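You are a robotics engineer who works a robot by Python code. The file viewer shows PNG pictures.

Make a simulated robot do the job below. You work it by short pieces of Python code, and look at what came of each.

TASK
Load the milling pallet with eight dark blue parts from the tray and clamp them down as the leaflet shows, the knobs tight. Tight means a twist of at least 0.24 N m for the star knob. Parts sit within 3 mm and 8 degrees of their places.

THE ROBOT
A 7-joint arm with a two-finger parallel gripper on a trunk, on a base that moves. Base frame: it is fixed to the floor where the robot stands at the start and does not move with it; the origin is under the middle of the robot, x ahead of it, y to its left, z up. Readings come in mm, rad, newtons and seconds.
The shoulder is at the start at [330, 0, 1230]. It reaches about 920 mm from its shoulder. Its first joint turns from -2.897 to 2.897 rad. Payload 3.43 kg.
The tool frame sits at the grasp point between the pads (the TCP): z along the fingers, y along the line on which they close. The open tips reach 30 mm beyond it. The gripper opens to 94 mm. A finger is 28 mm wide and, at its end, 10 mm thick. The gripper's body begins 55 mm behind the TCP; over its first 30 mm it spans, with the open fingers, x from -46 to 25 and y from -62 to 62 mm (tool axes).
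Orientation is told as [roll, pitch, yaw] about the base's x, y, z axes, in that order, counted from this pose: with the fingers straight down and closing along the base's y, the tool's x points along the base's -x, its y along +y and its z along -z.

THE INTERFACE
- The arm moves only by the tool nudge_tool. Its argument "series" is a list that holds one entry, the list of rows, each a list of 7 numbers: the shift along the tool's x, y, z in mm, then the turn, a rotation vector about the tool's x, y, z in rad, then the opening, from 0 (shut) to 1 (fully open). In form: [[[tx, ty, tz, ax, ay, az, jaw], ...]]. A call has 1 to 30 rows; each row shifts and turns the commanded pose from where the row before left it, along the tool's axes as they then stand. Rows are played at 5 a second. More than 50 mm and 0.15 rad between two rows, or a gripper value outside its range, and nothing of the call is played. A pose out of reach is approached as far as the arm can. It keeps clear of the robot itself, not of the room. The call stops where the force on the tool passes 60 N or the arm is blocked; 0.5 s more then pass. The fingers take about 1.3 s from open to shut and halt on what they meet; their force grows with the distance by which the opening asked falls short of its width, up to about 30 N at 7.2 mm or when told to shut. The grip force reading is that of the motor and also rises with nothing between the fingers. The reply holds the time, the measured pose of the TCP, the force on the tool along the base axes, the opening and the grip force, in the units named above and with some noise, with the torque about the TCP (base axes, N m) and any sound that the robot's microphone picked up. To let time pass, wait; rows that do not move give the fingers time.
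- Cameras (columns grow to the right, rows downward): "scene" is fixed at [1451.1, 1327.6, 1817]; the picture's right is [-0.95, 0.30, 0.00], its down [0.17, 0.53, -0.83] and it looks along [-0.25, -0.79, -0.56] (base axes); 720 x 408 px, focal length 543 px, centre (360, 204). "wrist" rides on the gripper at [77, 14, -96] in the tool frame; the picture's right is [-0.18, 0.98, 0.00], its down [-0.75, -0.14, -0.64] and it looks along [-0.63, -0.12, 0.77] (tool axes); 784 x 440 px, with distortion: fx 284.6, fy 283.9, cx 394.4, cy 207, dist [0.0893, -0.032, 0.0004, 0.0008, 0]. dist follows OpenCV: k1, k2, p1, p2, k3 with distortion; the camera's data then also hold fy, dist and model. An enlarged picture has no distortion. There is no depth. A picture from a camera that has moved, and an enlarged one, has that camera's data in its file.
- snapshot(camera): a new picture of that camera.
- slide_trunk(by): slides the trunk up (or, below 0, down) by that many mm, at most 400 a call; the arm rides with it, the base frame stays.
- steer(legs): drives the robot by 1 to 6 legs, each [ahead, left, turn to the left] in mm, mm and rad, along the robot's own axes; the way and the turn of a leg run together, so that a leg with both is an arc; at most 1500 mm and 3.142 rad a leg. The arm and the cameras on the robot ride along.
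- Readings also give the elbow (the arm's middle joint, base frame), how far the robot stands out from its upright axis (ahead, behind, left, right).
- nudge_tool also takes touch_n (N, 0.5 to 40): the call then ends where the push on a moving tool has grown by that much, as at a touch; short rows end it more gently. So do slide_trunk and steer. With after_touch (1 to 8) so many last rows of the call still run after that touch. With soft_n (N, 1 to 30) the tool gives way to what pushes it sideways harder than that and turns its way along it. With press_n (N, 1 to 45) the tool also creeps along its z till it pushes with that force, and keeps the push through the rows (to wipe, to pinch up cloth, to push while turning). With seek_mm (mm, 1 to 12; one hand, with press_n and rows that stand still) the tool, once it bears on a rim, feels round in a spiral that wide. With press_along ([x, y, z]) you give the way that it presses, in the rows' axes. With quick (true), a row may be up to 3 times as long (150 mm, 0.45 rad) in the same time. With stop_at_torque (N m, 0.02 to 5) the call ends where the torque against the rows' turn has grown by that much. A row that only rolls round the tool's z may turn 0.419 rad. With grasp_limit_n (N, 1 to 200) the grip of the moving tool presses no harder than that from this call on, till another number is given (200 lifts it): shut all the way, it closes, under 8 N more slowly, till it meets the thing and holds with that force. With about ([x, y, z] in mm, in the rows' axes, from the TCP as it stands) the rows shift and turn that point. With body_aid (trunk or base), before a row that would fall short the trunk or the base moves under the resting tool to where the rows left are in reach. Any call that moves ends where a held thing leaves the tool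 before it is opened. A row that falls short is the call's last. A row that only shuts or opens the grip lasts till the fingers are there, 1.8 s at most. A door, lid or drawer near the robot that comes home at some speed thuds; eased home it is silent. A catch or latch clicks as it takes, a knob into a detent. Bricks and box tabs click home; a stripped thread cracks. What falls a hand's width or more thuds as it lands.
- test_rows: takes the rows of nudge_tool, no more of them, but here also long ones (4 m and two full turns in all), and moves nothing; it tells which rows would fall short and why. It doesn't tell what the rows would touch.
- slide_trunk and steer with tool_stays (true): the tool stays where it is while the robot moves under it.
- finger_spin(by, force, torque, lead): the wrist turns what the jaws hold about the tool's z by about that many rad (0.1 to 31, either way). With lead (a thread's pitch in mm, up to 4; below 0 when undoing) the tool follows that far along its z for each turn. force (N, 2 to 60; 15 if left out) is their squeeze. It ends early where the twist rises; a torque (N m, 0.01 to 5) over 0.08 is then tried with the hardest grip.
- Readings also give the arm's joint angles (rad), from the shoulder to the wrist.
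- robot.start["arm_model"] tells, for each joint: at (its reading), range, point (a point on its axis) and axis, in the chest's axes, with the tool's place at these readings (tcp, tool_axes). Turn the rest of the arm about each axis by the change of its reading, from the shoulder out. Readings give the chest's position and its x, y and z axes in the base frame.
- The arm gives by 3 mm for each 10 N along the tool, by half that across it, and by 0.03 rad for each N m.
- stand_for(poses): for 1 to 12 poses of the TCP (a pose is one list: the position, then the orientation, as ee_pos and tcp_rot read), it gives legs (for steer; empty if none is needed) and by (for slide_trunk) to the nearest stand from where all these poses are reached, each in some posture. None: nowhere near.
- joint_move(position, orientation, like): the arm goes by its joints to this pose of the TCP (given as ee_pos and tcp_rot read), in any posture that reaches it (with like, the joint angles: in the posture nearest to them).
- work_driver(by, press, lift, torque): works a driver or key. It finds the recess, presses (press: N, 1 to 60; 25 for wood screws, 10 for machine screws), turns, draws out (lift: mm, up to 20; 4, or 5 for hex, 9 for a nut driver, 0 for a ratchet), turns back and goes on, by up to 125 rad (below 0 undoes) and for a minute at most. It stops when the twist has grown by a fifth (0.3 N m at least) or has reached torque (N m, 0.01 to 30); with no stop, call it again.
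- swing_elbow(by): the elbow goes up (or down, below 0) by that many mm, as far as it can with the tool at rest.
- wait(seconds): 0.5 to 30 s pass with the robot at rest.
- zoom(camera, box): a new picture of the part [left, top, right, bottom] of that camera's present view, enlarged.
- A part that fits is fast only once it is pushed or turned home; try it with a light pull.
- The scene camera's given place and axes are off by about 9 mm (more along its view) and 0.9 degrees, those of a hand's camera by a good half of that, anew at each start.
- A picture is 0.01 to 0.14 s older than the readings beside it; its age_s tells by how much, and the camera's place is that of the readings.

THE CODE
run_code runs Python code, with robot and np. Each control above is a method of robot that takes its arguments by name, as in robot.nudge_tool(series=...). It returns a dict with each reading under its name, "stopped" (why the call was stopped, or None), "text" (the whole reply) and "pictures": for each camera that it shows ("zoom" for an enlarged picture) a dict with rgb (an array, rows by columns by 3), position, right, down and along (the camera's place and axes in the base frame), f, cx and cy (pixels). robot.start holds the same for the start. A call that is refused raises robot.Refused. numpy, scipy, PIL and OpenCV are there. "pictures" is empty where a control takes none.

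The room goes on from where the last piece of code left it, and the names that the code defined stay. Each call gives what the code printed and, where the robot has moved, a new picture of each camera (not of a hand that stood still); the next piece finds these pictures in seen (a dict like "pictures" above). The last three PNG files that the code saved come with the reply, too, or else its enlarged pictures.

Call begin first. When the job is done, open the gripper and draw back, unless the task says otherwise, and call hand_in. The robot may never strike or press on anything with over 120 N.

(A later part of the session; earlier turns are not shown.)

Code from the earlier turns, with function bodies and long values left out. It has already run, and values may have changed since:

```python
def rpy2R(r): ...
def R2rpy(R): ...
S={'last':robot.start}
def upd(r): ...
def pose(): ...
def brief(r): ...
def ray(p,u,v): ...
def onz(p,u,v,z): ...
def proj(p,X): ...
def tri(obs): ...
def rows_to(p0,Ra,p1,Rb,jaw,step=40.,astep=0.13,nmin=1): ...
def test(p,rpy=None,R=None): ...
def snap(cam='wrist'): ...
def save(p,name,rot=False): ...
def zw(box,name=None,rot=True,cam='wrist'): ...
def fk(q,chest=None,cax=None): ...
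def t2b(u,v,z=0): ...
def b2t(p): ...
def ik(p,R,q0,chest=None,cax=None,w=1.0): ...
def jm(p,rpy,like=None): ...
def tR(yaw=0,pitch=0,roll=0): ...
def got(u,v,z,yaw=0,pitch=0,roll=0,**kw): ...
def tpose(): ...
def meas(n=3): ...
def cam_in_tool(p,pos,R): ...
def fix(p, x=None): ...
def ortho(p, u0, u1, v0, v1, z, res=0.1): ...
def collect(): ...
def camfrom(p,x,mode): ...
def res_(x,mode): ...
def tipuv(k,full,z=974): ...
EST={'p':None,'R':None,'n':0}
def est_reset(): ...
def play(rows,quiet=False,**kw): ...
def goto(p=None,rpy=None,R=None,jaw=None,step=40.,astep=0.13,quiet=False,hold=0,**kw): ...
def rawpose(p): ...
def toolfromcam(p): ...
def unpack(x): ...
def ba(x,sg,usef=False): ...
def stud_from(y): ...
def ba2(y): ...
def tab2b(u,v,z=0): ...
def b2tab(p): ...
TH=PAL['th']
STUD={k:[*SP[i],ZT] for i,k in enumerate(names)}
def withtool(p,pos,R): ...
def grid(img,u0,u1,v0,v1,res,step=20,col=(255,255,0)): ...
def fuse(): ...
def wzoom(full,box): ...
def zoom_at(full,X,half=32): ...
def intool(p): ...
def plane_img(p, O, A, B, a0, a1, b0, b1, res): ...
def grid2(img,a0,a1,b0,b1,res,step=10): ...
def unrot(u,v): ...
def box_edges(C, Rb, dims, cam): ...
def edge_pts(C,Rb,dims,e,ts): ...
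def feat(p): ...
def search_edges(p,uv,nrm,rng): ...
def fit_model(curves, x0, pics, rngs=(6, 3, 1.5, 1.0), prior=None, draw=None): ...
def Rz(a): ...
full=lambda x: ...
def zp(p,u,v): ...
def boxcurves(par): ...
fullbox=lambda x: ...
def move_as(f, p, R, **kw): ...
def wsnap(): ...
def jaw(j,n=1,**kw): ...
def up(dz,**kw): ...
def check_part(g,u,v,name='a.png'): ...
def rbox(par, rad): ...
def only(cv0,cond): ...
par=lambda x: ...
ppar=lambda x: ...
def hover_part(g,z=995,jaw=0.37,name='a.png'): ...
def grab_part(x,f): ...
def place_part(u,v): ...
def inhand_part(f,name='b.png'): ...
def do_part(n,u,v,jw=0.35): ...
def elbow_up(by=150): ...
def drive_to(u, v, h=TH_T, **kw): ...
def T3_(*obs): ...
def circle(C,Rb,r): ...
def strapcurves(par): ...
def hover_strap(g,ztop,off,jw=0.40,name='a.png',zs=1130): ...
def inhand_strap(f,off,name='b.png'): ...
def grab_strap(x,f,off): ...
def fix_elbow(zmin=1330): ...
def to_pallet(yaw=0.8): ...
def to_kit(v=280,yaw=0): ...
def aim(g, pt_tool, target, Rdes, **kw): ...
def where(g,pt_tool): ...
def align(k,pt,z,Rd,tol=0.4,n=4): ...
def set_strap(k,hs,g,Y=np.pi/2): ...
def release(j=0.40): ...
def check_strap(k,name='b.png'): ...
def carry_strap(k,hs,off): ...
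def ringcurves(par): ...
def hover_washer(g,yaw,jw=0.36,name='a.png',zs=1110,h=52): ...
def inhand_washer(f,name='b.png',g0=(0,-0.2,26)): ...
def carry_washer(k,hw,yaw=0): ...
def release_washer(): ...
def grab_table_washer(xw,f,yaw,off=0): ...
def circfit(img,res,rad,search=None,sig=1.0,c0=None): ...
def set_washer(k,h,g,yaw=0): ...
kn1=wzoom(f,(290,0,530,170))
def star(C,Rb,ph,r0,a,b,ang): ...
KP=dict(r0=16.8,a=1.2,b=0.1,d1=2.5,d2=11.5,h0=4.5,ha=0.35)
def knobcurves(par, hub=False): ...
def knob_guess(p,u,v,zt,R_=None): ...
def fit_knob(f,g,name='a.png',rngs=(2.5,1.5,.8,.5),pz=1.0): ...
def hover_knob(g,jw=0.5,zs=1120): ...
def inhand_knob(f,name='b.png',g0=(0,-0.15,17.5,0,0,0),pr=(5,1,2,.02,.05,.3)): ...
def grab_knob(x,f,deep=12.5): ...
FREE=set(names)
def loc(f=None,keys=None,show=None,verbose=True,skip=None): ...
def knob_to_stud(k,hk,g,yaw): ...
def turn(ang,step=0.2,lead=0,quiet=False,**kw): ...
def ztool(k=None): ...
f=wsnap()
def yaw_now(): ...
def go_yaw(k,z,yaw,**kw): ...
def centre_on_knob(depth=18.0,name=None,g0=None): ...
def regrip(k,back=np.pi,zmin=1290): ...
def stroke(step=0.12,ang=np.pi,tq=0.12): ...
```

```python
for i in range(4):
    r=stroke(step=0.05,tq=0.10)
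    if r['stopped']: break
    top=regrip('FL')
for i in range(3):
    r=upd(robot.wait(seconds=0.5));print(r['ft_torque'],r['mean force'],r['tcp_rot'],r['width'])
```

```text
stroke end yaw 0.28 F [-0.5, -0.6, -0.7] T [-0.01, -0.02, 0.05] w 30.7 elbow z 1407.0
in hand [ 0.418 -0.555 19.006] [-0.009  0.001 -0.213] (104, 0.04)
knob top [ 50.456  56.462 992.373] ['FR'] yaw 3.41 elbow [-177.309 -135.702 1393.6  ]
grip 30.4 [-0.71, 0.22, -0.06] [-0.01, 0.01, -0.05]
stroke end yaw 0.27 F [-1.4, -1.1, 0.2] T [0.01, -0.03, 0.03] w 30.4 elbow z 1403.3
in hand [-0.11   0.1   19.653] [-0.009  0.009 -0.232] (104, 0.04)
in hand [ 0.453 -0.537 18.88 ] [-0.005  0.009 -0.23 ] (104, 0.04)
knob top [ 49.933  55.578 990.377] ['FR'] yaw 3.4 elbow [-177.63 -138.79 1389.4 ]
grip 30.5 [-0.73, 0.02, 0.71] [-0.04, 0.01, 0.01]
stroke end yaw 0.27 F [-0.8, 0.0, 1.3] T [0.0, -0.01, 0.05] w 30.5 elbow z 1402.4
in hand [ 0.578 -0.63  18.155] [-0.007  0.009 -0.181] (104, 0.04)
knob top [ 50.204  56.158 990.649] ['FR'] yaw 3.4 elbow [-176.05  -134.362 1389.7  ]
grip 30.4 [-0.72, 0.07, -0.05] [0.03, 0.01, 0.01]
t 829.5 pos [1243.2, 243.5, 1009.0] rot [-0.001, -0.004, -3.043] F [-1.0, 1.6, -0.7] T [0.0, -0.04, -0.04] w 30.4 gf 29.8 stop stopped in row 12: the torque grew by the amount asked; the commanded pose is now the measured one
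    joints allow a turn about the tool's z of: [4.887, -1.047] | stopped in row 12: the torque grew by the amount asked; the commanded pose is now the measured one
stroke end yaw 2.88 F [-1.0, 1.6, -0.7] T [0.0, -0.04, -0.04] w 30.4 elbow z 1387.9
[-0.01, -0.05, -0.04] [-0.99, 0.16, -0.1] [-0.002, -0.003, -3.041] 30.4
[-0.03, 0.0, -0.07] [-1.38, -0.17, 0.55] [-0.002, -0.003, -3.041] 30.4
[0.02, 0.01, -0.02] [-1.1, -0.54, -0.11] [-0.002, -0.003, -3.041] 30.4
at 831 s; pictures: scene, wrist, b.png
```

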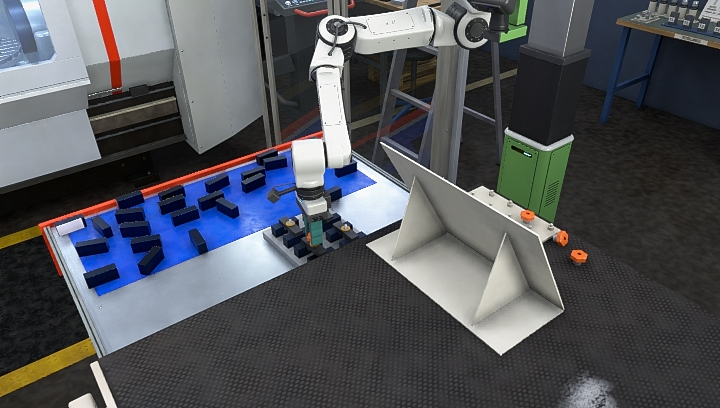

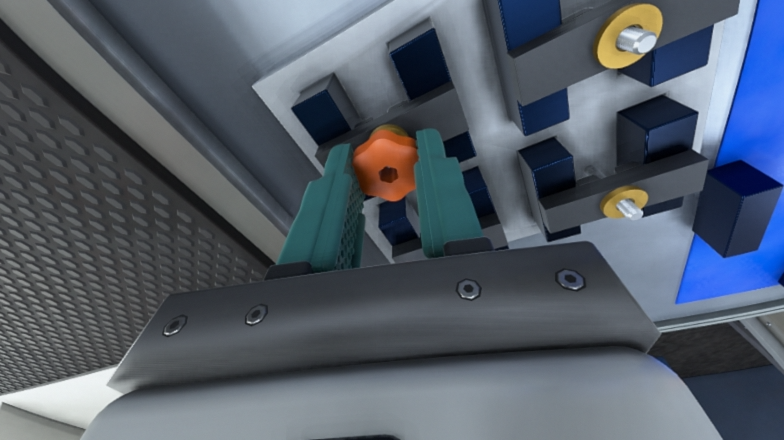

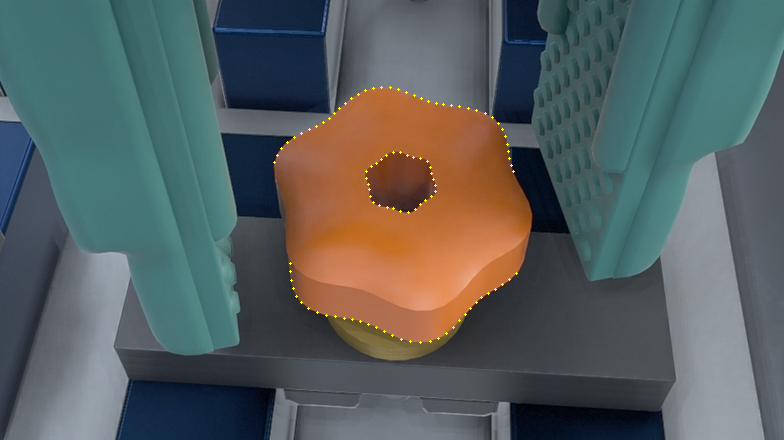

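```python
def torque(n=2):
    T=[]
    for i in range(n): T.append(upd(robot.wait(seconds=0.5))['ft_torque'])
    return np.mean(T,0)
def creep(da=0.03,nmax=25,target=0.30):
    y0=yaw_now()
    for i in range(nmax):
        r=turn(da,da,lead=1.25,quiet=True);T=(torque(1)+r['ft_torque'])/2
        print('%.3f'%(y0-yaw_now()),T,S['last']['mean force'],r['width'],[l for l in r['text'].split('\n') if 'sound' in l or 'heard' in l])
        if T[2]>=target: return True
    return False
creep()
```

```text
0.024 [ 0.005 -0.025  0.09 ] [-1.17, -0.53, 0.01] 30.4 []
0.048 [0.015 0.    0.075] [-1.33, -0.34, 0.3] 30.4 []
0.082 [0.005 0.015 0.08 ] [2.55, 1.34, 0.02] 30.4 []
0.111 [-0.015  0.015  0.075] [-1.07, -0.45, -0.08] 30.4 []
0.144 [ 0.    -0.035  0.08 ] [-1.28, -0.51, -0.26] 30.4 []
0.175 [-0.035  0.015  0.055] [-2.55, -1.49, 1.0] 30.4 []
0.200 [ 0.01  -0.015  0.075] [-2.11, -0.91, -0.16] 30.4 []
0.231 [0.015 0.005 0.095] [-1.06, -0.74, 0.5] 30.4 []
0.263 [-0.01   0.     0.095] [-1.45, -0.44, 0.09] 30.4 []
0.294 [0.   0.02 0.1 ] [-1.31, -0.6, 0.04] 30.4 []
0.322 [0.01 0.   0.09] [-1.42, -0.48, 0.12] 30.4 []
0.356 [ 0.01  -0.005  0.07 ] [-1.01, -0.81, 0.05] 30.4 []
0.379 [ 0.03  -0.015  0.095] [-1.52, -0.14, 0.22] 30.4 []
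0.412 [ 0.015 -0.025  0.095] [-0.82, -0.66, -0.28] 30.4 []
0.441 [ 0.005 -0.02   0.095] [-1.22, -0.6, -0.47] 30.4 []
0.476 [-0.04   0.005  0.1  ] [-1.64, -1.09, 0.47] 30.4 []
0.499 [ 0.005 -0.005  0.075] [-1.17, -0.82, 1.53] 30.4 []
0.532 [ 0.01 -0.01  0.13] [-1.11, -0.44, 0.03] 30.4 []
0.563 [ 0.015 -0.02   0.09 ] [-1.15, -0.73, -0.56] 30.4 []
0.593 [0.005 0.005 0.125] [-1.08, -0.38, -0.32] 30.4 []
0.621 [0.015 0.005 0.12 ] [-1.39, -0.83, 0.02] 30.4 []
0.655 [0.015 0.    0.11 ] [-1.5, -0.56, 0.05] 30.4 []
0.682 [ 0.015 -0.015  0.105] [-1.53, -0.47, -0.04] 30.4 []
0.713 [ 0.   -0.02  0.11] [-1.35, -0.54, 0.11] 30.4 []
0.745 [-0.005  0.     0.105] [-1.51, -0.5, -0.21] 30.4 []
at 855 s; pictures: scene, wrist
```

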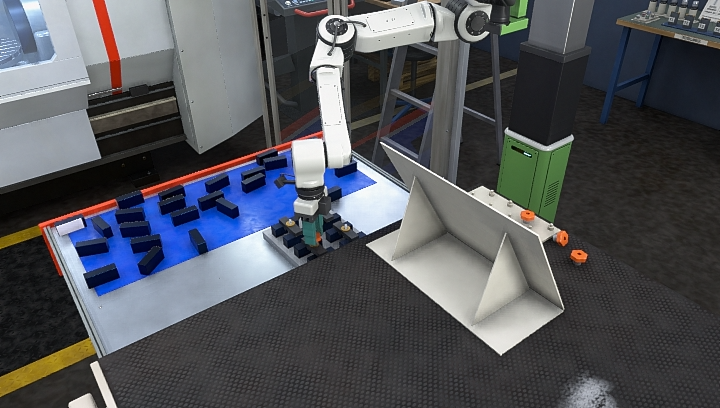

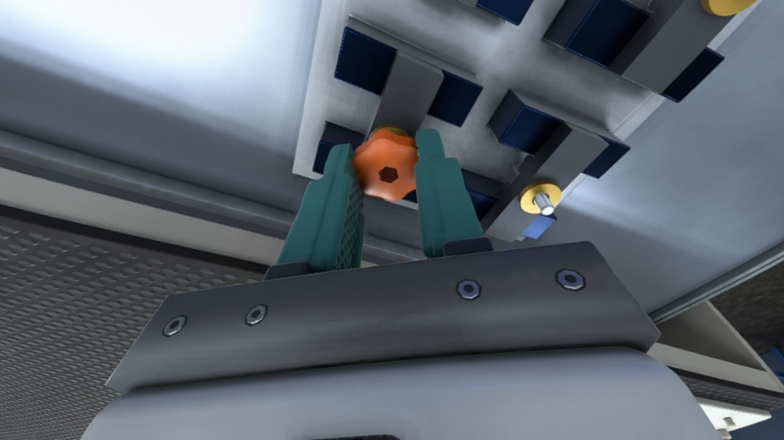

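```python
def creep(k,da=0.1,target=0.33,nmax=80,verbose=True):
    tot=0;log=[]
    for i in range(nmax):
        if yaw_now()-da<0.15: regrip(k,back=np.pi)
        r=turn(da,min(da,0.05),lead=0.3,quiet=True);T=(torque(1)+r['ft_torque'])/2;tot+=da
        known=('t:','ee_pos','tcp_rot','wrist_force','ft_torque','width','grip_force','joint','elbow','trunk travel','robot x','stands out','chest','mean force')
        ex=[l for l in r['text'].split('\n') if not l.startswith(known)]
        log.append('%.2f:%.3f'%(tot,T[2]))
        if ex or r['stopped']: print(ex,r['stopped']);break
        if T[2]>=target:
            T=torque(3)
            if T[2]>=target-0.02: print(' '.join(log));print('reached',T,S['last']['mean force'],S['last']['width']);return True
    print(' '.join(log),S['last']['mean force'],S['last']['width']);return False
creep('FL',0.1,0.30,nmax=18)
```

```text
0.10:0.100 0.20:0.145 0.30:0.135 0.40:0.165 0.50:0.125 0.60:0.165 0.70:0.155 0.80:0.180 0.90:0.165 1.00:0.150 1.10:0.185 1.20:0.175 1.30:0.195 1.40:0.185 1.50:0.210 1.60:0.210 1.70:0.230 1.80:0.240 [-1.34, -0.58, -5.7] 30.4
at 877 s; pictures: scene, wrist
```

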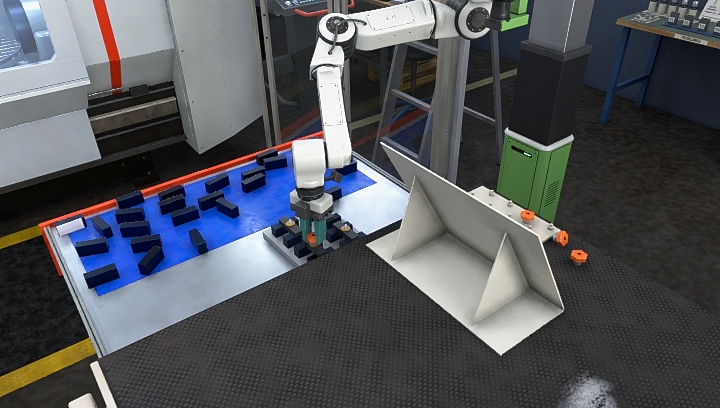

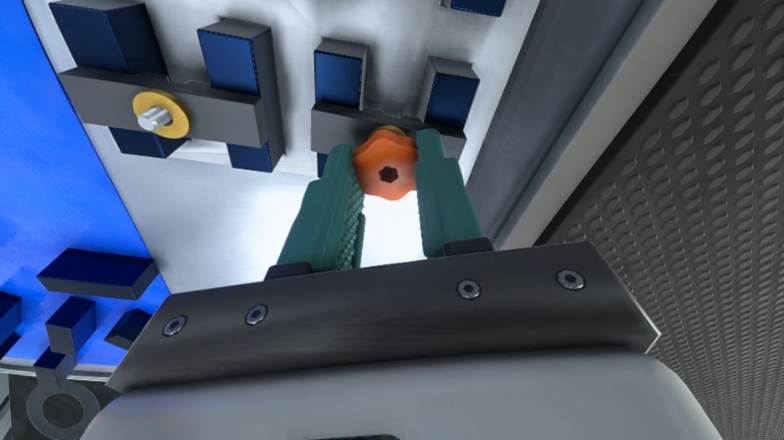

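```python
def creep(k,da=0.1,target=0.33,nmax=80,lead=1.25):
    tot=0;log=[]
    for i in range(nmax):
        if yaw_now()-da<0.15: regrip(k,back=np.pi)
        r=turn(da,min(da,0.05),lead=lead,quiet=True);T=(torque(1)+r['ft_torque'])/2;tot+=da
        known=('t:','ee_pos','tcp_rot','wrist_force','ft_torque','width','grip_force','joint','elbow','trunk travel','robot x','stands out','chest','mean force')
        ex=[l for l in r['text'].split('\n') if not l.startswith(known)]
        log.append('%.2f:%.3f'%(tot,T[2]))
        if ex or r['stopped']: print(ex,r['stopped']);break
        if T[2]>=target:
            T=torque(4)
            if T[2]>=target-0.012: print(' '.join(log));print('reached',T,S['last']['mean force'],S['last']['width']);return True
    print(' '.join(log),S['last']['mean force'],S['last']['width']);return False
top=regrip('FL');print('at rest',torque(4))
creep('FL',0.1,0.34,nmax=26)
f=wsnap();print(inhand_knob(f,g0=(0,0,18.5,0,0,0)))
```

```text
in hand [ 0.574 -0.515 18.886] [-0.015  0.011 -0.558] (104, 0.04)
knob top [ 50.214  56.177 989.949] ['FR'] yaw 3.48 elbow [-176.82  -136.102 1382.6  ]
grip 30.4 [1.16, 0.18, -0.13] [0.03, 0.03, 0.07]
at rest [ 0.025 -0.015  0.028]
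0.10:0.270 0.20:0.295 0.30:0.895
reached [-0.065  0.017  0.85 ] [-0.57, -0.24, 4.67] 31.0
in hand [-0.071 -0.303 18.412] [ 0.351  0.12  -3.143] (91, 0.03)
[-0.071 -0.303 18.412  0.006  0.002 -0.055]
at 895 s; pictures: scene, wrist, b.png
```

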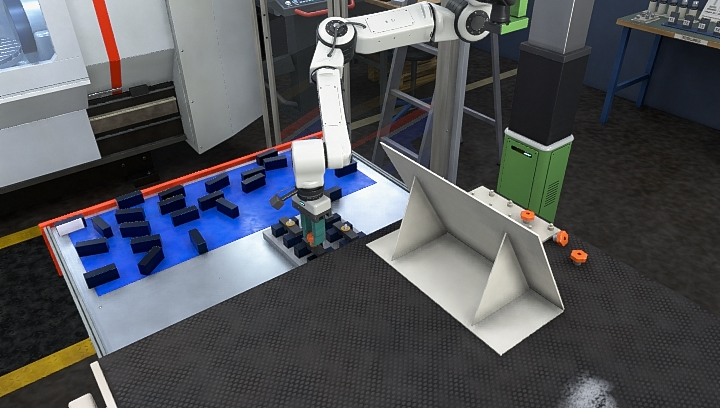

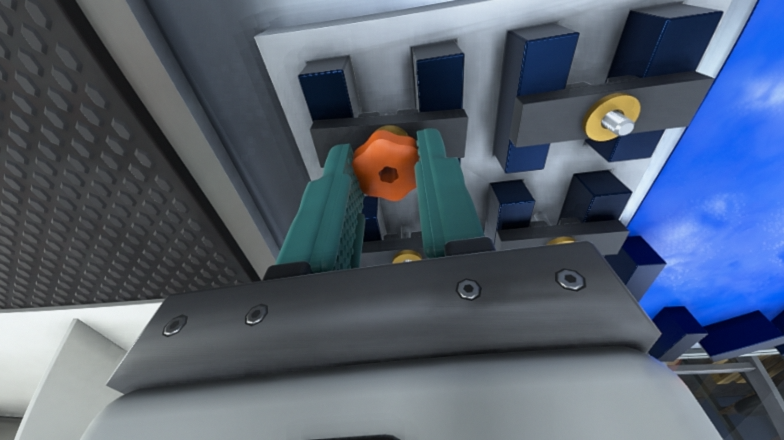

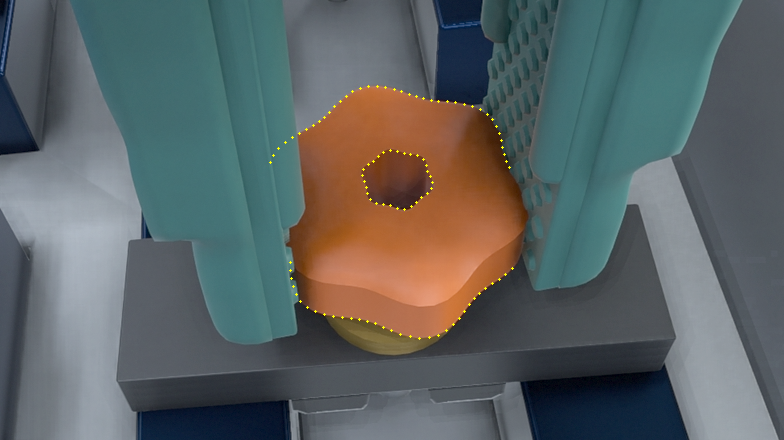

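```python
print(S['last']['text'])
r=turn(-0.03,0.03,quiet=True);print(r['ft_torque'])
r=jaw(0.5,3);FREE.discard('FL')
f=wsnap();h=inhand_knob(f,g0=(0,0,18.5,0,0,0),pr=(5,5,3,.002,.002,.3));print(where(loc(f),h[:3]))
up(25,step=8,quiet=True);up(30,quiet=True)
go_yaw('FL',1075,0.8)
got(-30,20,1060,0.2,-0.2,jaw=1.0,quiet=True,hold=3)
g=loc();save(zoom_at(g,t2b(50,56,965),60),'a.png',True)
```

```text
t: 894.7
ee_pos: [1244.3, 244.6, 1008.4]
tcp_rot: [0.002, -0.003, -2.715]
wrist_force: [-0.4, -0.5, 4.9]
mean force: [-0.57, -0.24, 4.67]
ft_torque: [-0.09, 0.06, 0.85]
width: 31.0
grip_force: 30.5
joint angles: [0.421, 1.552, -2.115, 1.499, 1.595, -1.031, -2.159]
elbow: [1096.3, -16.2, 1382.2]
trunk travel left (down, up): [-605.0, 5.0]
robot x, y, heading: [415.8, -126.9, 0.34]
stands out: [1009.0, 450.0, 320.0, 329.0]
chest position: [727.7, -16.8, 1410.1]
chest axes: [[0.9446, 0.3282, -0.0001], [-0.3282, 0.9446, 0.0], [0.0001, 0.0, 1.0]]
[-0.05, 0.03, 0.19]
t 897.4 pos [1243.7, 243.7, 1010.9] rot [0.002, -0.005, -2.71] F [-0.6, -0.2, 0.9] T [0.03, -0.03, 0.0] w 46.8 gf 0.1 stop None
    mean force: [-0.06, -0.03, 0.37] | joints allow a turn about the tool's z of: [5.236, -0.698]
in hand [-0.461 -0.184 20.075] [ 0.009  0.011 -2.923] (104, 0.04)
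loc ['FR'] shift [-0.42   1.018 -0.831] chi 2.8 tool [  50.941   55.969 1010.094] ypr [-3074.761    -4.817     2.474]
[ 50.376  56.065 990.021]
loc ['NR', 'NL'] shift [-0.176  0.496  0.062] chi 1.3 tool [ -31.059   20.266 1060.461] ypr [ 192.26  -197.28    -0.281]
at 905 s; pictures: scene, wrist, b.png, a.png
```

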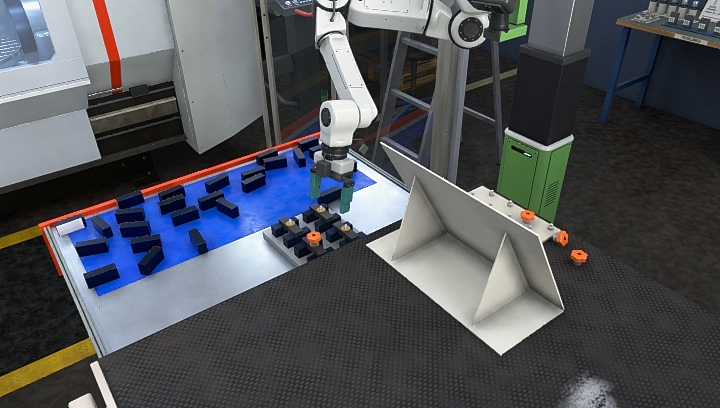

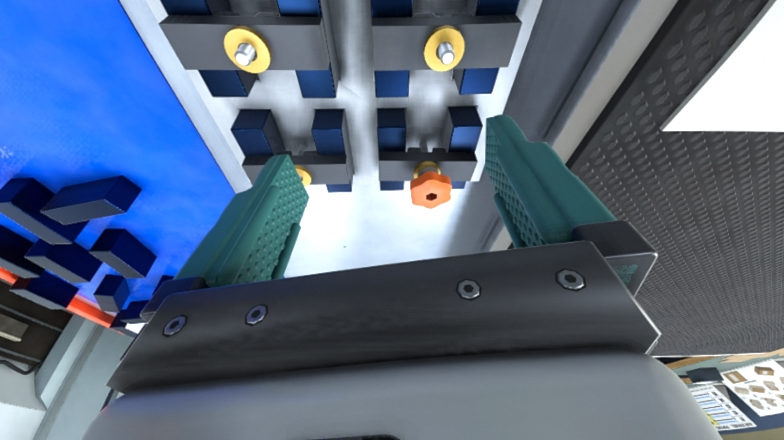

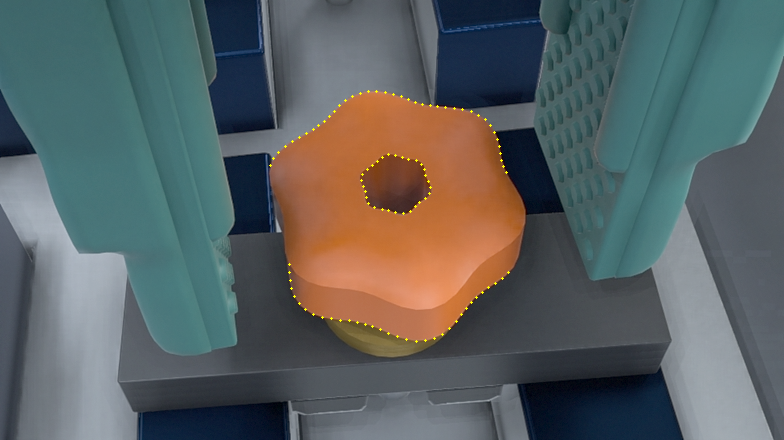

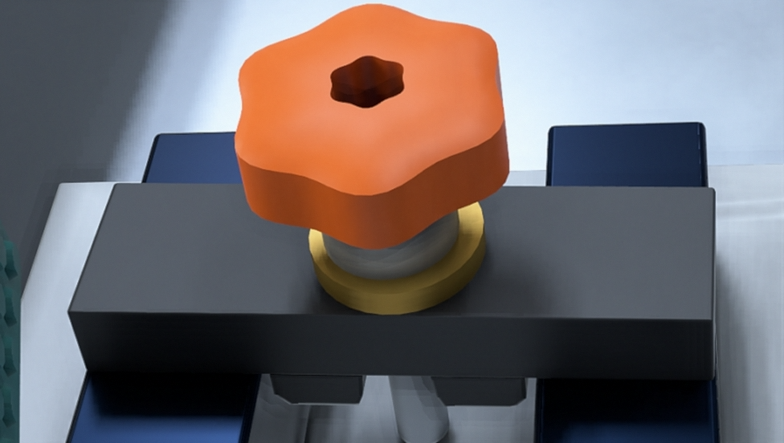

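```python
got(-60,-10,1110,0,0,quiet=True)
to_kit(280)
x,i=fit_model(knobcurves(lambda x:(t2b(x[0],x[1],1033.6),Rz(TH),-1,x[2],KP)),[-381,369,-0.38],[kn1],rngs=(2.5,1.5,.8),prior=[9,9,0.5]);print(x,i)
xk,f=hover_knob([x[0],x[1],1033.6,x[2]],jw=0.47)
```

```text
base(table) [-602.934 -168.58     0.   ] 0.336 tcp [-331.992  -62.814 1180.6  ] None
base(table) [-599.319  284.236    0.   ] 0.336 tcp [-317.088  388.913 1180.6  ] None
[-381.344  369.153   -0.338] (104, 0.03)
knob [-380.723  370.182 1033.317   -0.34 ] (104, 0.02)
at 915 s; pictures: scene, wrist, a.png
```

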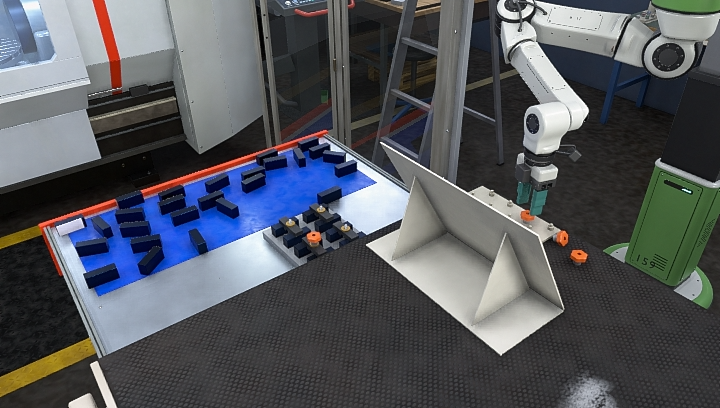

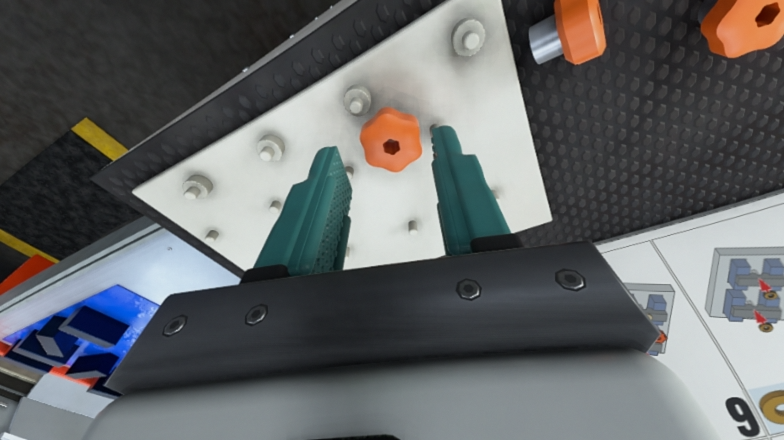

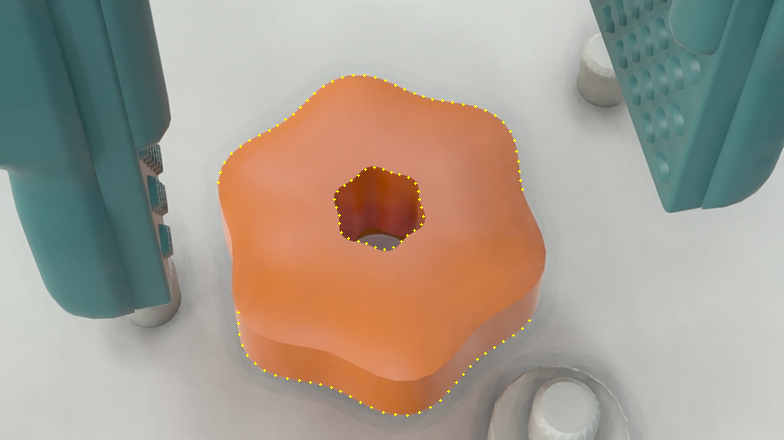

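```python
hk=grab_knob(xk,f)
def carry_knob(k,hk,yaw=3.3):
    s=STUD[k];to_pallet(1.0)
    got(s[0],s[1],1085,2.0,quiet=True)
    r=got(s[0],s[1],1075,yaw,quiet=True);print(r['joint angles'],b2t(r['elbow']))
    got(s[0],s[1],1052,yaw,quiet=True,hold=2,step=10)
    g=loc(show='a.png');h2=inhand_knob(g)
    if np.abs(h2[:2]-hk[:2]).max()>0.8 or np.abs(h2[3:5]).max()>0.04: raise RuntimeError('knob moved in hand')
    return knob_to_stud(k,(hk+h2)/2,g,yaw)
pt,g=carry_knob('FR',hk)
```

```text
in hand [ 0.042  1.153 18.46 ] [ 0.002 -0.015 -0.195] (104, 0.02)
in hand [ 0.519  0.231 18.154] [ 0.002 -0.017 -0.21 ] (104, 0.02)
in hand [-0.174 -0.051 17.889] [ 0.002 -0.017 -0.207] (104, 0.02)
t 920.4 pos [729.2, 383.5, 1050.8] rot [0.005, 0.007, 0.028] F [0.8, -0.1, 0.7] T [0.01, -0.02, 0.02] w 30.7 gf 30.0 stop None
    mean force: [0.19, 0.11, 0.17] | joints allow a turn about the tool's z of: [1.745, -4.887]
in hand [ 0.063 -0.34  17.661] [ 0.158 -0.367  0.043] (87, 0.02)
base(table) [-594.952 -176.601    0.   ] 0.334 tcp [-339.426  -71.646 1180.8  ] None
base(table) [-405.209 -165.863    0.   ] 0.335 tcp [-144.7    -69.259 1180.5  ] None
[0.71, 1.595, -1.915, 1.606, 1.585, -1.227, -2.442] [-226.553 -221.915 1391.3  ]
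loc ['NR', 'NL', 'FR'] shift [-0.009 -0.977 -0.24 ] chi 2.7 tool [  49.499  -57.551 1051.202] ypr [-2984.878    -1.        0.316]
in hand [ 0.277 -0.286 17.222] [ 0.193 -0.467  0.036] (90, 0.05)
loc ['NL'] shift [ 0.135 -0.259 -0.278] chi 0.8 tool [  50.598  -55.65  1021.705] ypr [-2980.599     0.656    -3.595]
  off [0.529 0.764 3.371]
loc ['NL'] shift [-0.174 -0.065  0.229] chi 0.6 tool [  50.058  -55.727 1021.386] ypr [-2980.041     1.931    -3.204]
  off [0.047 0.679 3.051]
loc ['NL'] shift [-0.136 -0.388  0.068] chi 0.9 tool [  49.925  -56.117 1021.163] ypr [-2979.829     1.877    -3.18 ]
  off [-0.089  0.288  2.828]
t 944.0 pos [1283.1, 140.1, 1011.9] rot [-0.002, 0.0, -2.616] F [-1.1, -0.2, -1.1] T [-0.05, -0.05, 0.0] w 30.6 gf 30.0 stop stopped in row 13: the force on the tool changed by as much as was asked; the commanded pose now lies on the row's line, as far along as the tool got
    joints allow a turn about the tool's z of: [6.283, -0.524] | stopped in row 13: the force on the tool changed by as much as was asked; the commanded pose now lies on the row's line, as far along as the tool got
loc [] shift [0. 0. 0.] chi 0.0 tool [  49.916  -56.544 1012.644] ypr [-2980.568    -0.118    -2.032]
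hub at touch [-0.175 -0.202 -5.692] [-1.1, -0.2, -1.1]
at 944 s; pictures: scene, wrist, b.png, a.png
```

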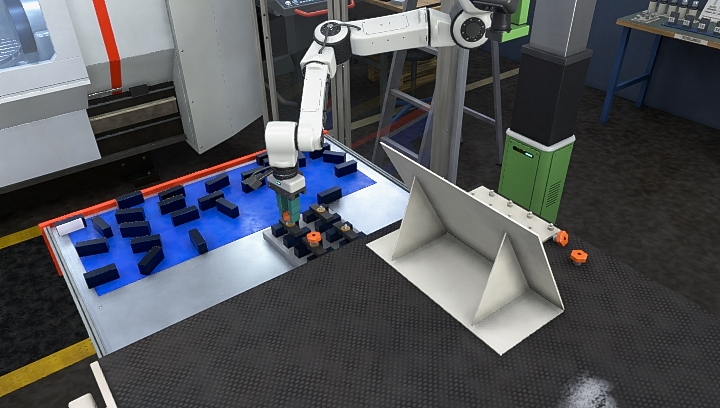

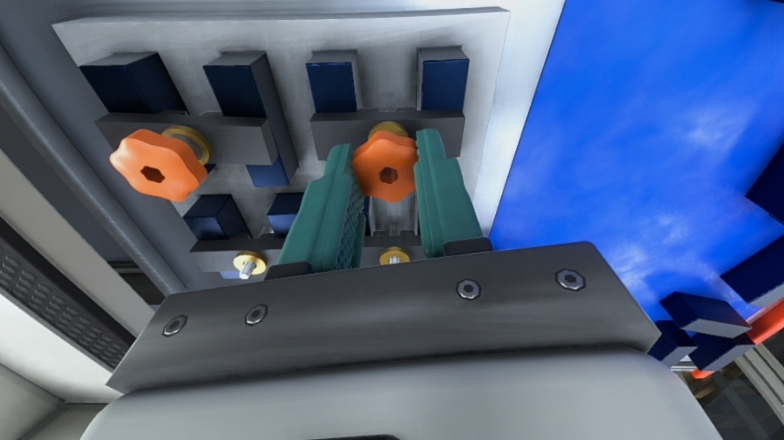

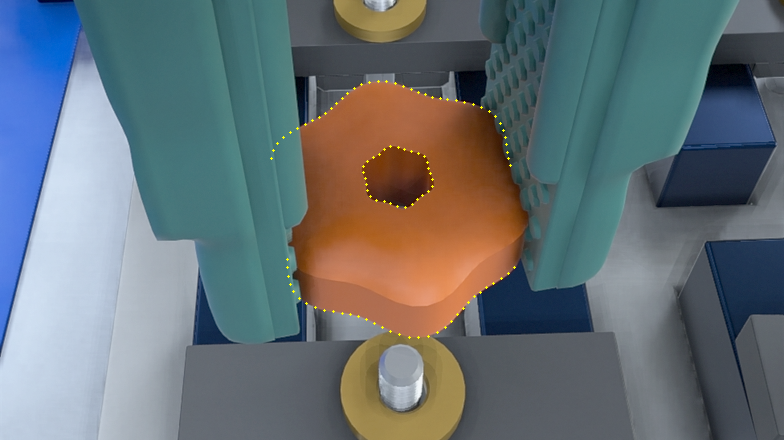

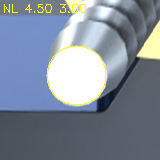

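```python
def start_thread(k):
    r=turn(1.2,0.12,press_n=4,stop_at_torque=0.15,quiet=True)
    if not r['stopped']: r=turn(np.pi-1.2,0.12,press_n=4,stop_at_torque=0.15,quiet=True)
    brief(r);print(b2t(r['elbow']))
    if r['stopped']: return False
    z0=r['ee_pos'][2]
    r=goto(EST['p']+[0,0,5.0],step=0.5,touch_n=7,quiet=True)
    caught=bool(r['stopped']);print('pull test: caught',caught,'rise',r['ee_pos'][2]-z0)
    return caught
ok=start_thread('FR')
```

```text
t 950.3 pos [1282.6, 139.0, 1010.9] rot [-0.001, 0.001, 0.524] F [-2.9, -0.6, 5.2] T [-0.03, 0.03, 0.03] w 30.6 gf 30.0 stop None
    joints allow a turn about the tool's z of: [3.491, -3.665]
[-246.493 -218.915 1275.7  ]
t 953.0 pos [1282.6, 139.1, 1010.9] rot [0.0, -0.001, 0.521] F [-1.6, -0.8, -2.2] T [-0.01, -0.02, -0.04] w 30.6 gf 29.7 stop stopped in row 10: the force on the tool changed by as much as was asked; the commanded pose now lies on the row's line, as far along as the tool got
    joints allow a turn about the tool's z of: [3.491, -3.665] | stopped in row 10: the force on the tool changed by as much as was asked; the commanded pose now lies on the row's line, as far along as the tool got
pull test: caught True rise 0.0
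at 953 s; pictures: scene, wrist
```

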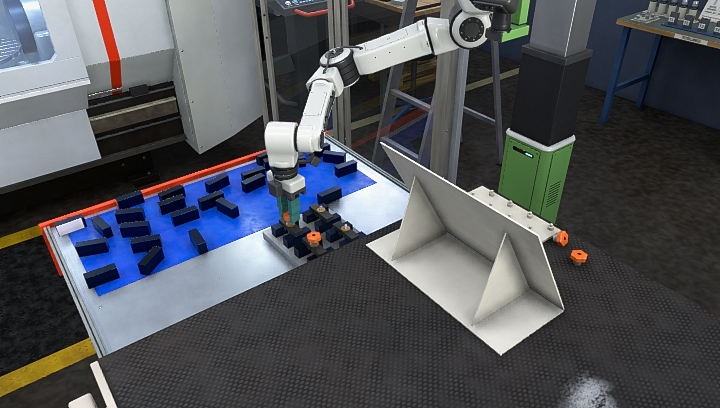

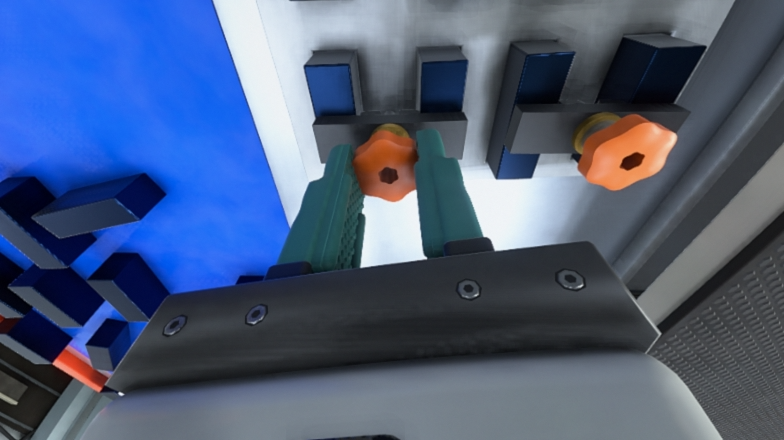

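```python
def centre_on_knob(depth=18.3,name=None,g0=None):
    for it in range(4):
        f=wsnap();zz=intool(wzoom(f,(305,100,475,225)))
        h,i=fit_model(knobcurves(lambda x:(np.array(x[:3]),np.eye(3),1,x[3],KP)),(0,0,depth,0),[zz],rngs=(2.5,1.5,.8,.4),prior=(5,5,3,.3),draw=name)
        if i[0]<80 or i[1]>0.15: raise RuntimeError('knob fit doubtful %s %s'%(h,i))
        ph=(h[3]+np.pi/6)%(np.pi/3)-np.pi/6
        if abs(h[0]-0.25)<0.5 and abs(h[1]+0.25)<0.5 and abs(ph)<0.03 and abs(h[2]-depth)<1.3: break
        play([[0.7*(h[0]-0.25),0.7*(h[1]+0.25),0.7*(h[2]-depth),0,0,float(np.clip(ph,-.14,.14)),S['jaw']],[0,0,0,0,0,0,S['jaw']]],quiet=True)
    return h,f
def regrip(k,back=np.pi,zmin=1290):
    z=EST['p'][2];y=yaw_now()
    jaw(0.49,2,quiet=True);go_yaw(k,z,y+back);fix_elbow(zmin);jaw(0.49,2,quiet=True)
    h,f=centre_on_knob(name='b.png')
    top=where(f,h[:3]);r=jaw(0,3,quiet=True)
    print('regrip: top',top,'lag',round(h[3],3),'yaw',round(yaw_now(),2),'w',r['width'],'F',r['mean force']);return top
def run_down(k,n=6):
    for i in range(n):
        regrip(k);r=stroke(step=0.11,tq=0.17)
        if r['stopped'] or r['ft_torque'][2]>0.11: break
run_down('FR',6)
```

```text
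regrip: top [ 50.391 -56.265 995.274] lag -0.001 yaw 3.29 w 30.5 F [-0.4, -0.06, 0.39]
stroke end yaw 0.15 F [-0.4, 1.4, -0.2] T [-0.3, 0.15, 0.02] w 30.5 elbow z 1273.7
regrip: top [ 50.718 -55.794 993.979] lag 0.001 yaw 3.3 w 30.5 F [0.7, 0.09, 0.55]
stroke end yaw 0.16 F [-1.4, 0.7, 1.4] T [0.01, -0.03, 0.03] w 30.5 elbow z 1276.3
regrip: top [ 50.777 -55.521 992.737] lag 0.001 yaw 3.3 w 30.4 F [0.44, 0.15, 0.18]
stroke end yaw 0.15 F [-2.3, -1.3, -0.5] T [-0.01, 0.02, 0.05] w 30.4 elbow z 1271.3
regrip: top [ 50.007 -56.342 992.366] lag 0.003 yaw 3.3 w 30.5 F [-0.94, 0.16, 0.81]
stroke end yaw 0.15 F [3.4, 3.8, -0.5] T [0.03, 0.05, 0.01] w 30.5 elbow z 1274.8
regrip: top [ 49.917 -55.739 991.881] lag 0.002 yaw 3.29 w 30.2 F [1.59, 0.37, -0.05]
stroke end yaw 0.14 F [-3.4, 0.5, 0.4] T [0.0, 0.0, 0.06] w 30.2 elbow z 1277.1
regrip: top [ 50.226 -56.091 991.084] lag 0.006 yaw 3.29 w 30.2 F [1.17, -0.47, 0.17]
stroke end yaw 0.14 F [-3.2, -6.2, 1.4] T [0.04, -0.06, 0.0] w 30.2 elbow z 1269.6
at 1045 s; pictures: scene, wrist, b.png
```

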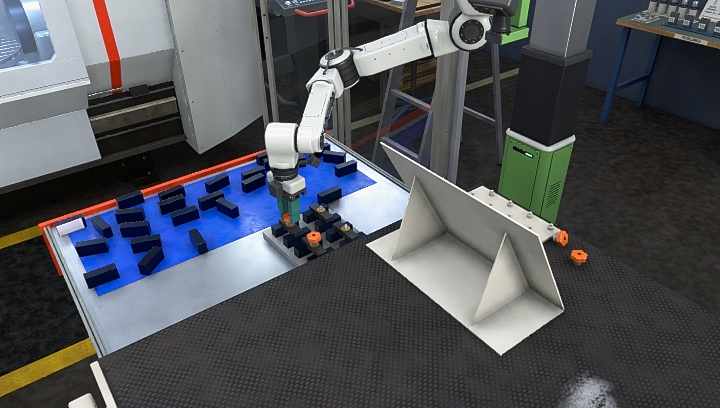

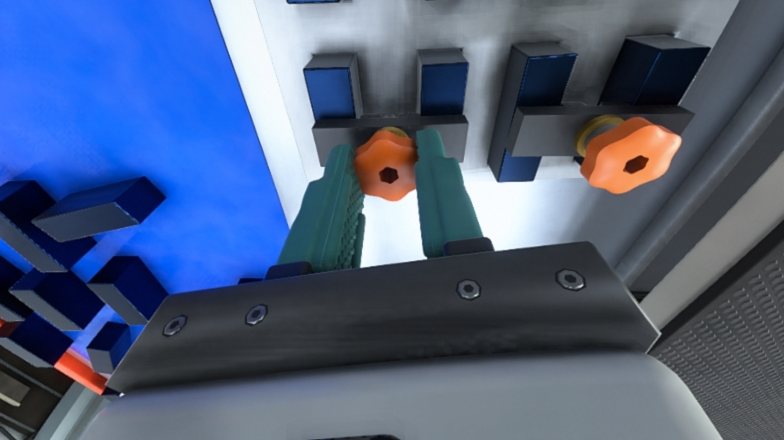

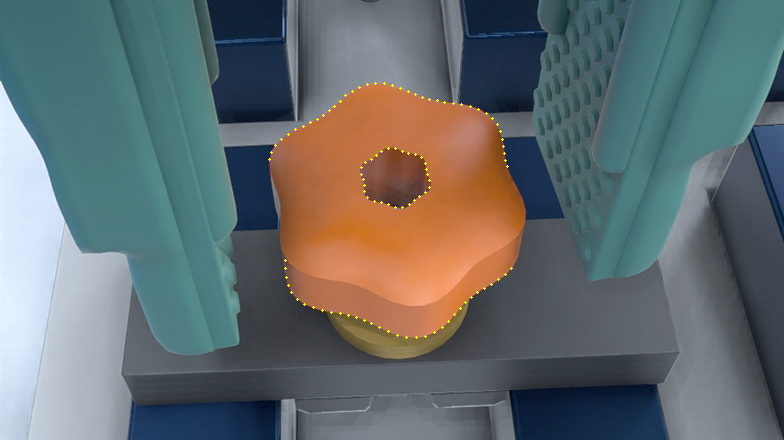

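```python
def tighten(k,target=0.38,nmax=120):
    tot=0;log=[];hist=[0.05]
    known=('t:','ee_pos','tcp_rot','wrist_force','ft_torque','width','grip_force','joint','elbow','trunk travel','robot x','stands out','chest','mean force')
    for i in range(nmax):
        lvl=np.mean(hist[-3:]);da=0.2 if lvl<0.13 else (0.1 if lvl<0.2 else 0.03)
        if yaw_now()-da<0.1: regrip(k,back=np.pi)
        r=turn(da,min(da,0.07),lead=1.25,quiet=True);T=(torque(1)+r['ft_torque'])/2;tot+=da;hist.append(T[2])
        ex=[l for l in r['text'].split('\n') if not l.startswith(known)]
        log.append('%.2f:%.2f'%(tot,T[2]))
        if ex or r['stopped']: print(ex,r['stopped']);break
        if T[2]>=target:
            T=torque(4);print(' '.join(log));print('reached',T,S['last']['mean force'],S['last']['width']);return T[2]
    print(' '.join(log),S['last']['mean force'],S['last']['width']);return None
def let_go(k):
    r=jaw(0.5,3,quiet=True);FREE.discard(k)
    h,f=centre_on_knob(name='b.png');print('knob top',where(loc(f,verbose=False),h[:3]))
    up(25,step=8,quiet=True);up(35,quiet=True);go_yaw(k,1080,0.8)
TQ={'FL':0.85}
TQ['FR']=tighten('FR')
```

```text
regrip: top [ 50.293 -56.175 990.871] lag -0.001 yaw 3.28 w 30.2 F [0.38, 0.85, 0.38]
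0.20:0.04 0.40:0.01 0.60:0.03 0.80:0.00 1.00:0.04 1.20:0.04 1.40:0.04 1.60:0.09 1.80:0.11 2.00:0.10 2.20:0.14 2.40:0.15 2.60:0.14 2.70:0.23 2.80:0.29 2.83:0.33 2.86:0.35 2.89:0.38
reached [-0.005 -0.018  0.265] [1.08, 3.33, -0.12] 30.2
at 1080 s; pictures: scene, wrist, b.png
```

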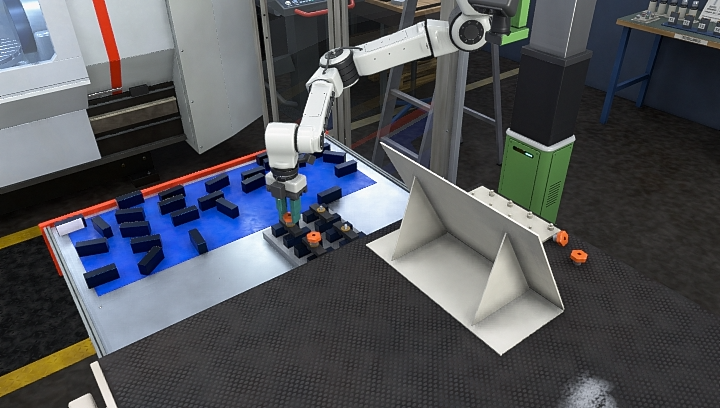

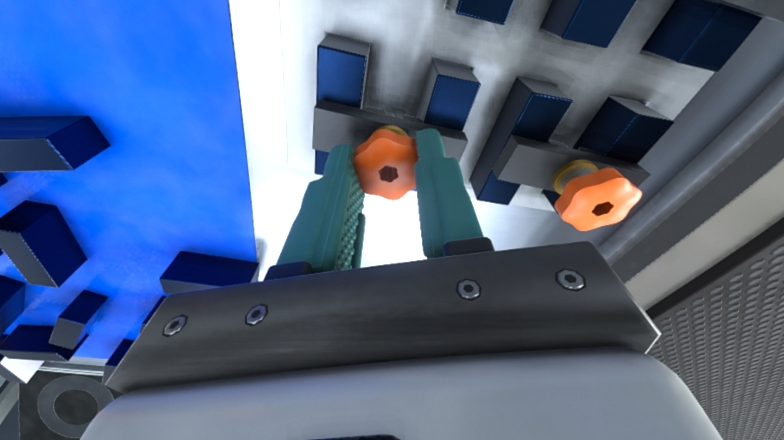

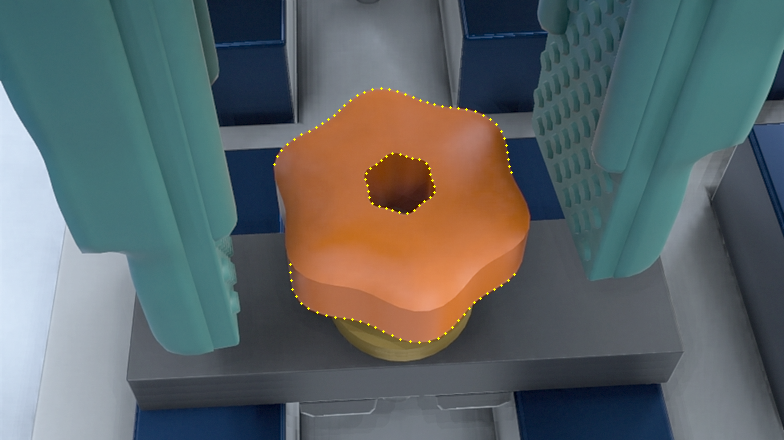

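```python
for i in range(4): print(torque(2),S['last']['mean force'])
f=wsnap();h=inhand_knob(f,g0=(0,0,18.5,0,0,0));print(where(f,h[:3]))
p=zw([268,210,318,240],'a.png',False,cam='scene')
```

```text
[ 0.025 -0.005  0.235] [0.95, 3.22, -0.38]
[ 0.005 -0.035  0.26 ] [1.15, 2.86, 0.48]
[ 0.    -0.005  0.255] [0.85, 3.25, 0.12]
[ 0.01 -0.02  0.24] [0.76, 2.99, 0.43]
in hand [ 0.176 -0.313 18.77 ] [ 0.004  0.314 -0.041] (85, 0.02)
[ 49.253 -56.42  990.202]
at 1084 s; pictures: scene, wrist, b.png, a.png
```

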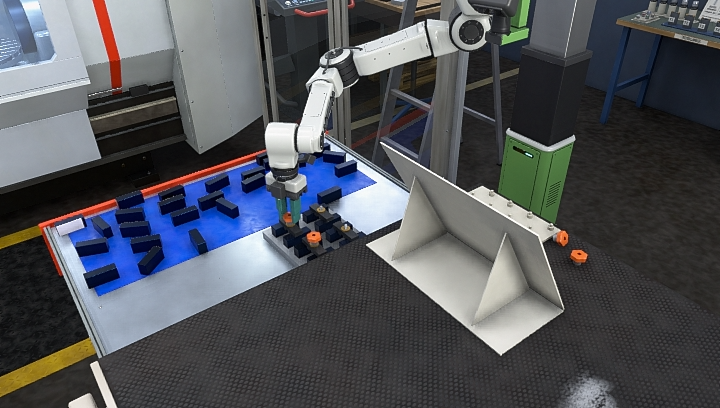

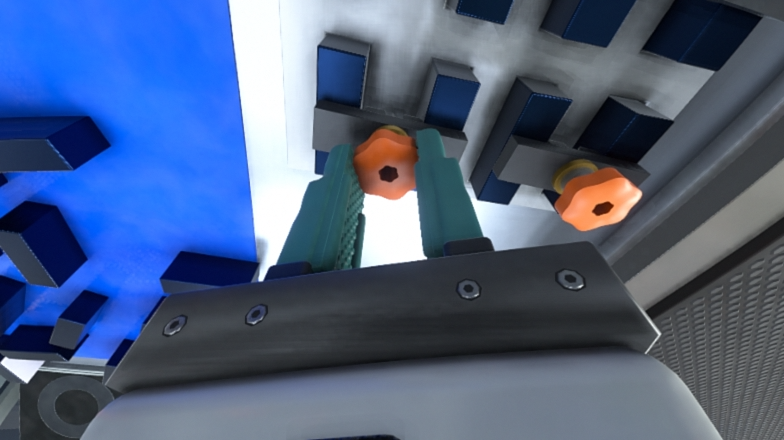

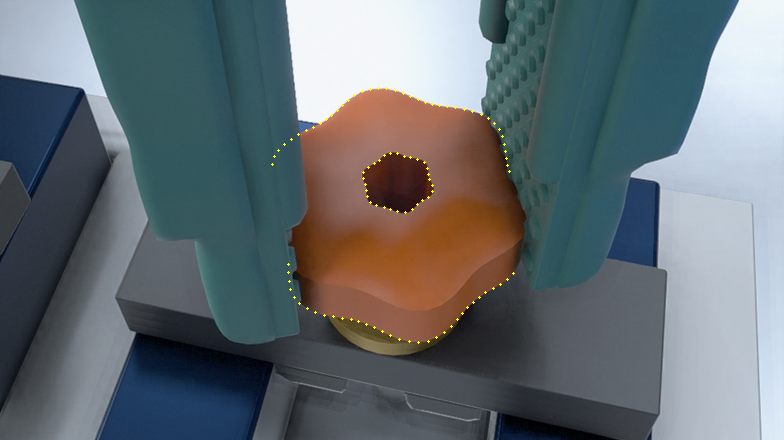

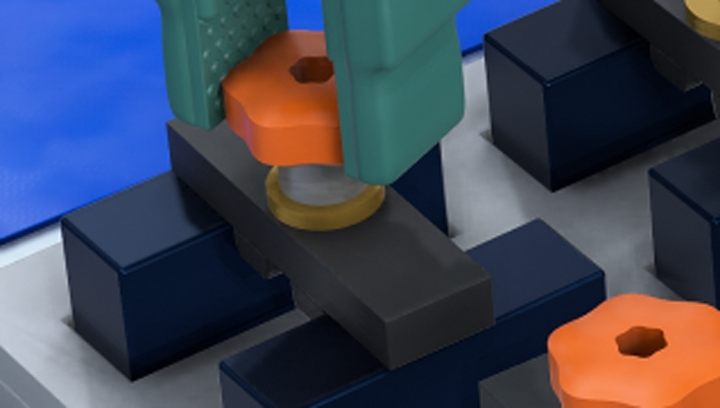

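```python
def finish(k,target=0.42,nmax=70,da=0.025,cap=0.75):
    tot=0;log=[]
    known=('t:','ee_pos','tcp_rot','wrist_force','ft_torque','width','grip_force','joint','elbow','trunk travel','robot x','stands out','chest','mean force')
    for i in range(nmax):
        if yaw_now()-da<0.1: regrip(k,back=np.pi)
        r=turn(da,da,lead=1.25,quiet=True);a=r['ft_torque'][2];T=torque(2)[2];tot+=da
        ex=[l for l in r['text'].split('\n') if not l.startswith(known)]
        log.append('%.3f:%.2f/%.2f'%(tot,a,T))
        if ex or r['stopped']: print(ex,r['stopped']);break
        if T>=target or a>cap:
            torque(3);T=torque(4)[2];log.append('(held %.2f)'%T)
            if T>=target-0.02 or a>cap: print(' '.join(log));return T
    print(' '.join(log),S['last']['mean force'],S['last']['width']);return None
regrip('FR',back=2*np.pi/3)
TQ['FR']=finish('FR',nmax=40)
f=wsnap();h=inhand_knob(f,g0=(0,0,18.5,0,0,0));print(where(f,h[:3]))
```

```text
regrip: top [ 50.389 -55.716 989.836] lag 0.001 yaw 2.49 w 30.2 F [-0.49, 0.04, 0.42]
0.025:0.45/0.30 0.050:0.50/0.33 0.075:0.57/0.31 0.100:0.56/0.34 0.125:0.52/0.39 0.150:0.54/0.40 0.175:0.57/0.39 0.200:0.58/0.38 0.225:0.59/0.41 0.250:0.61/0.40 0.275:0.79/0.77 (held 0.70)
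in hand [ 0.346 -0.269 18.461] [-0.119 -0.25  -0.849] (92, 0.04)
[ 49.463 -56.589 990.111]
at 1111 s; pictures: scene, wrist, b.png
```

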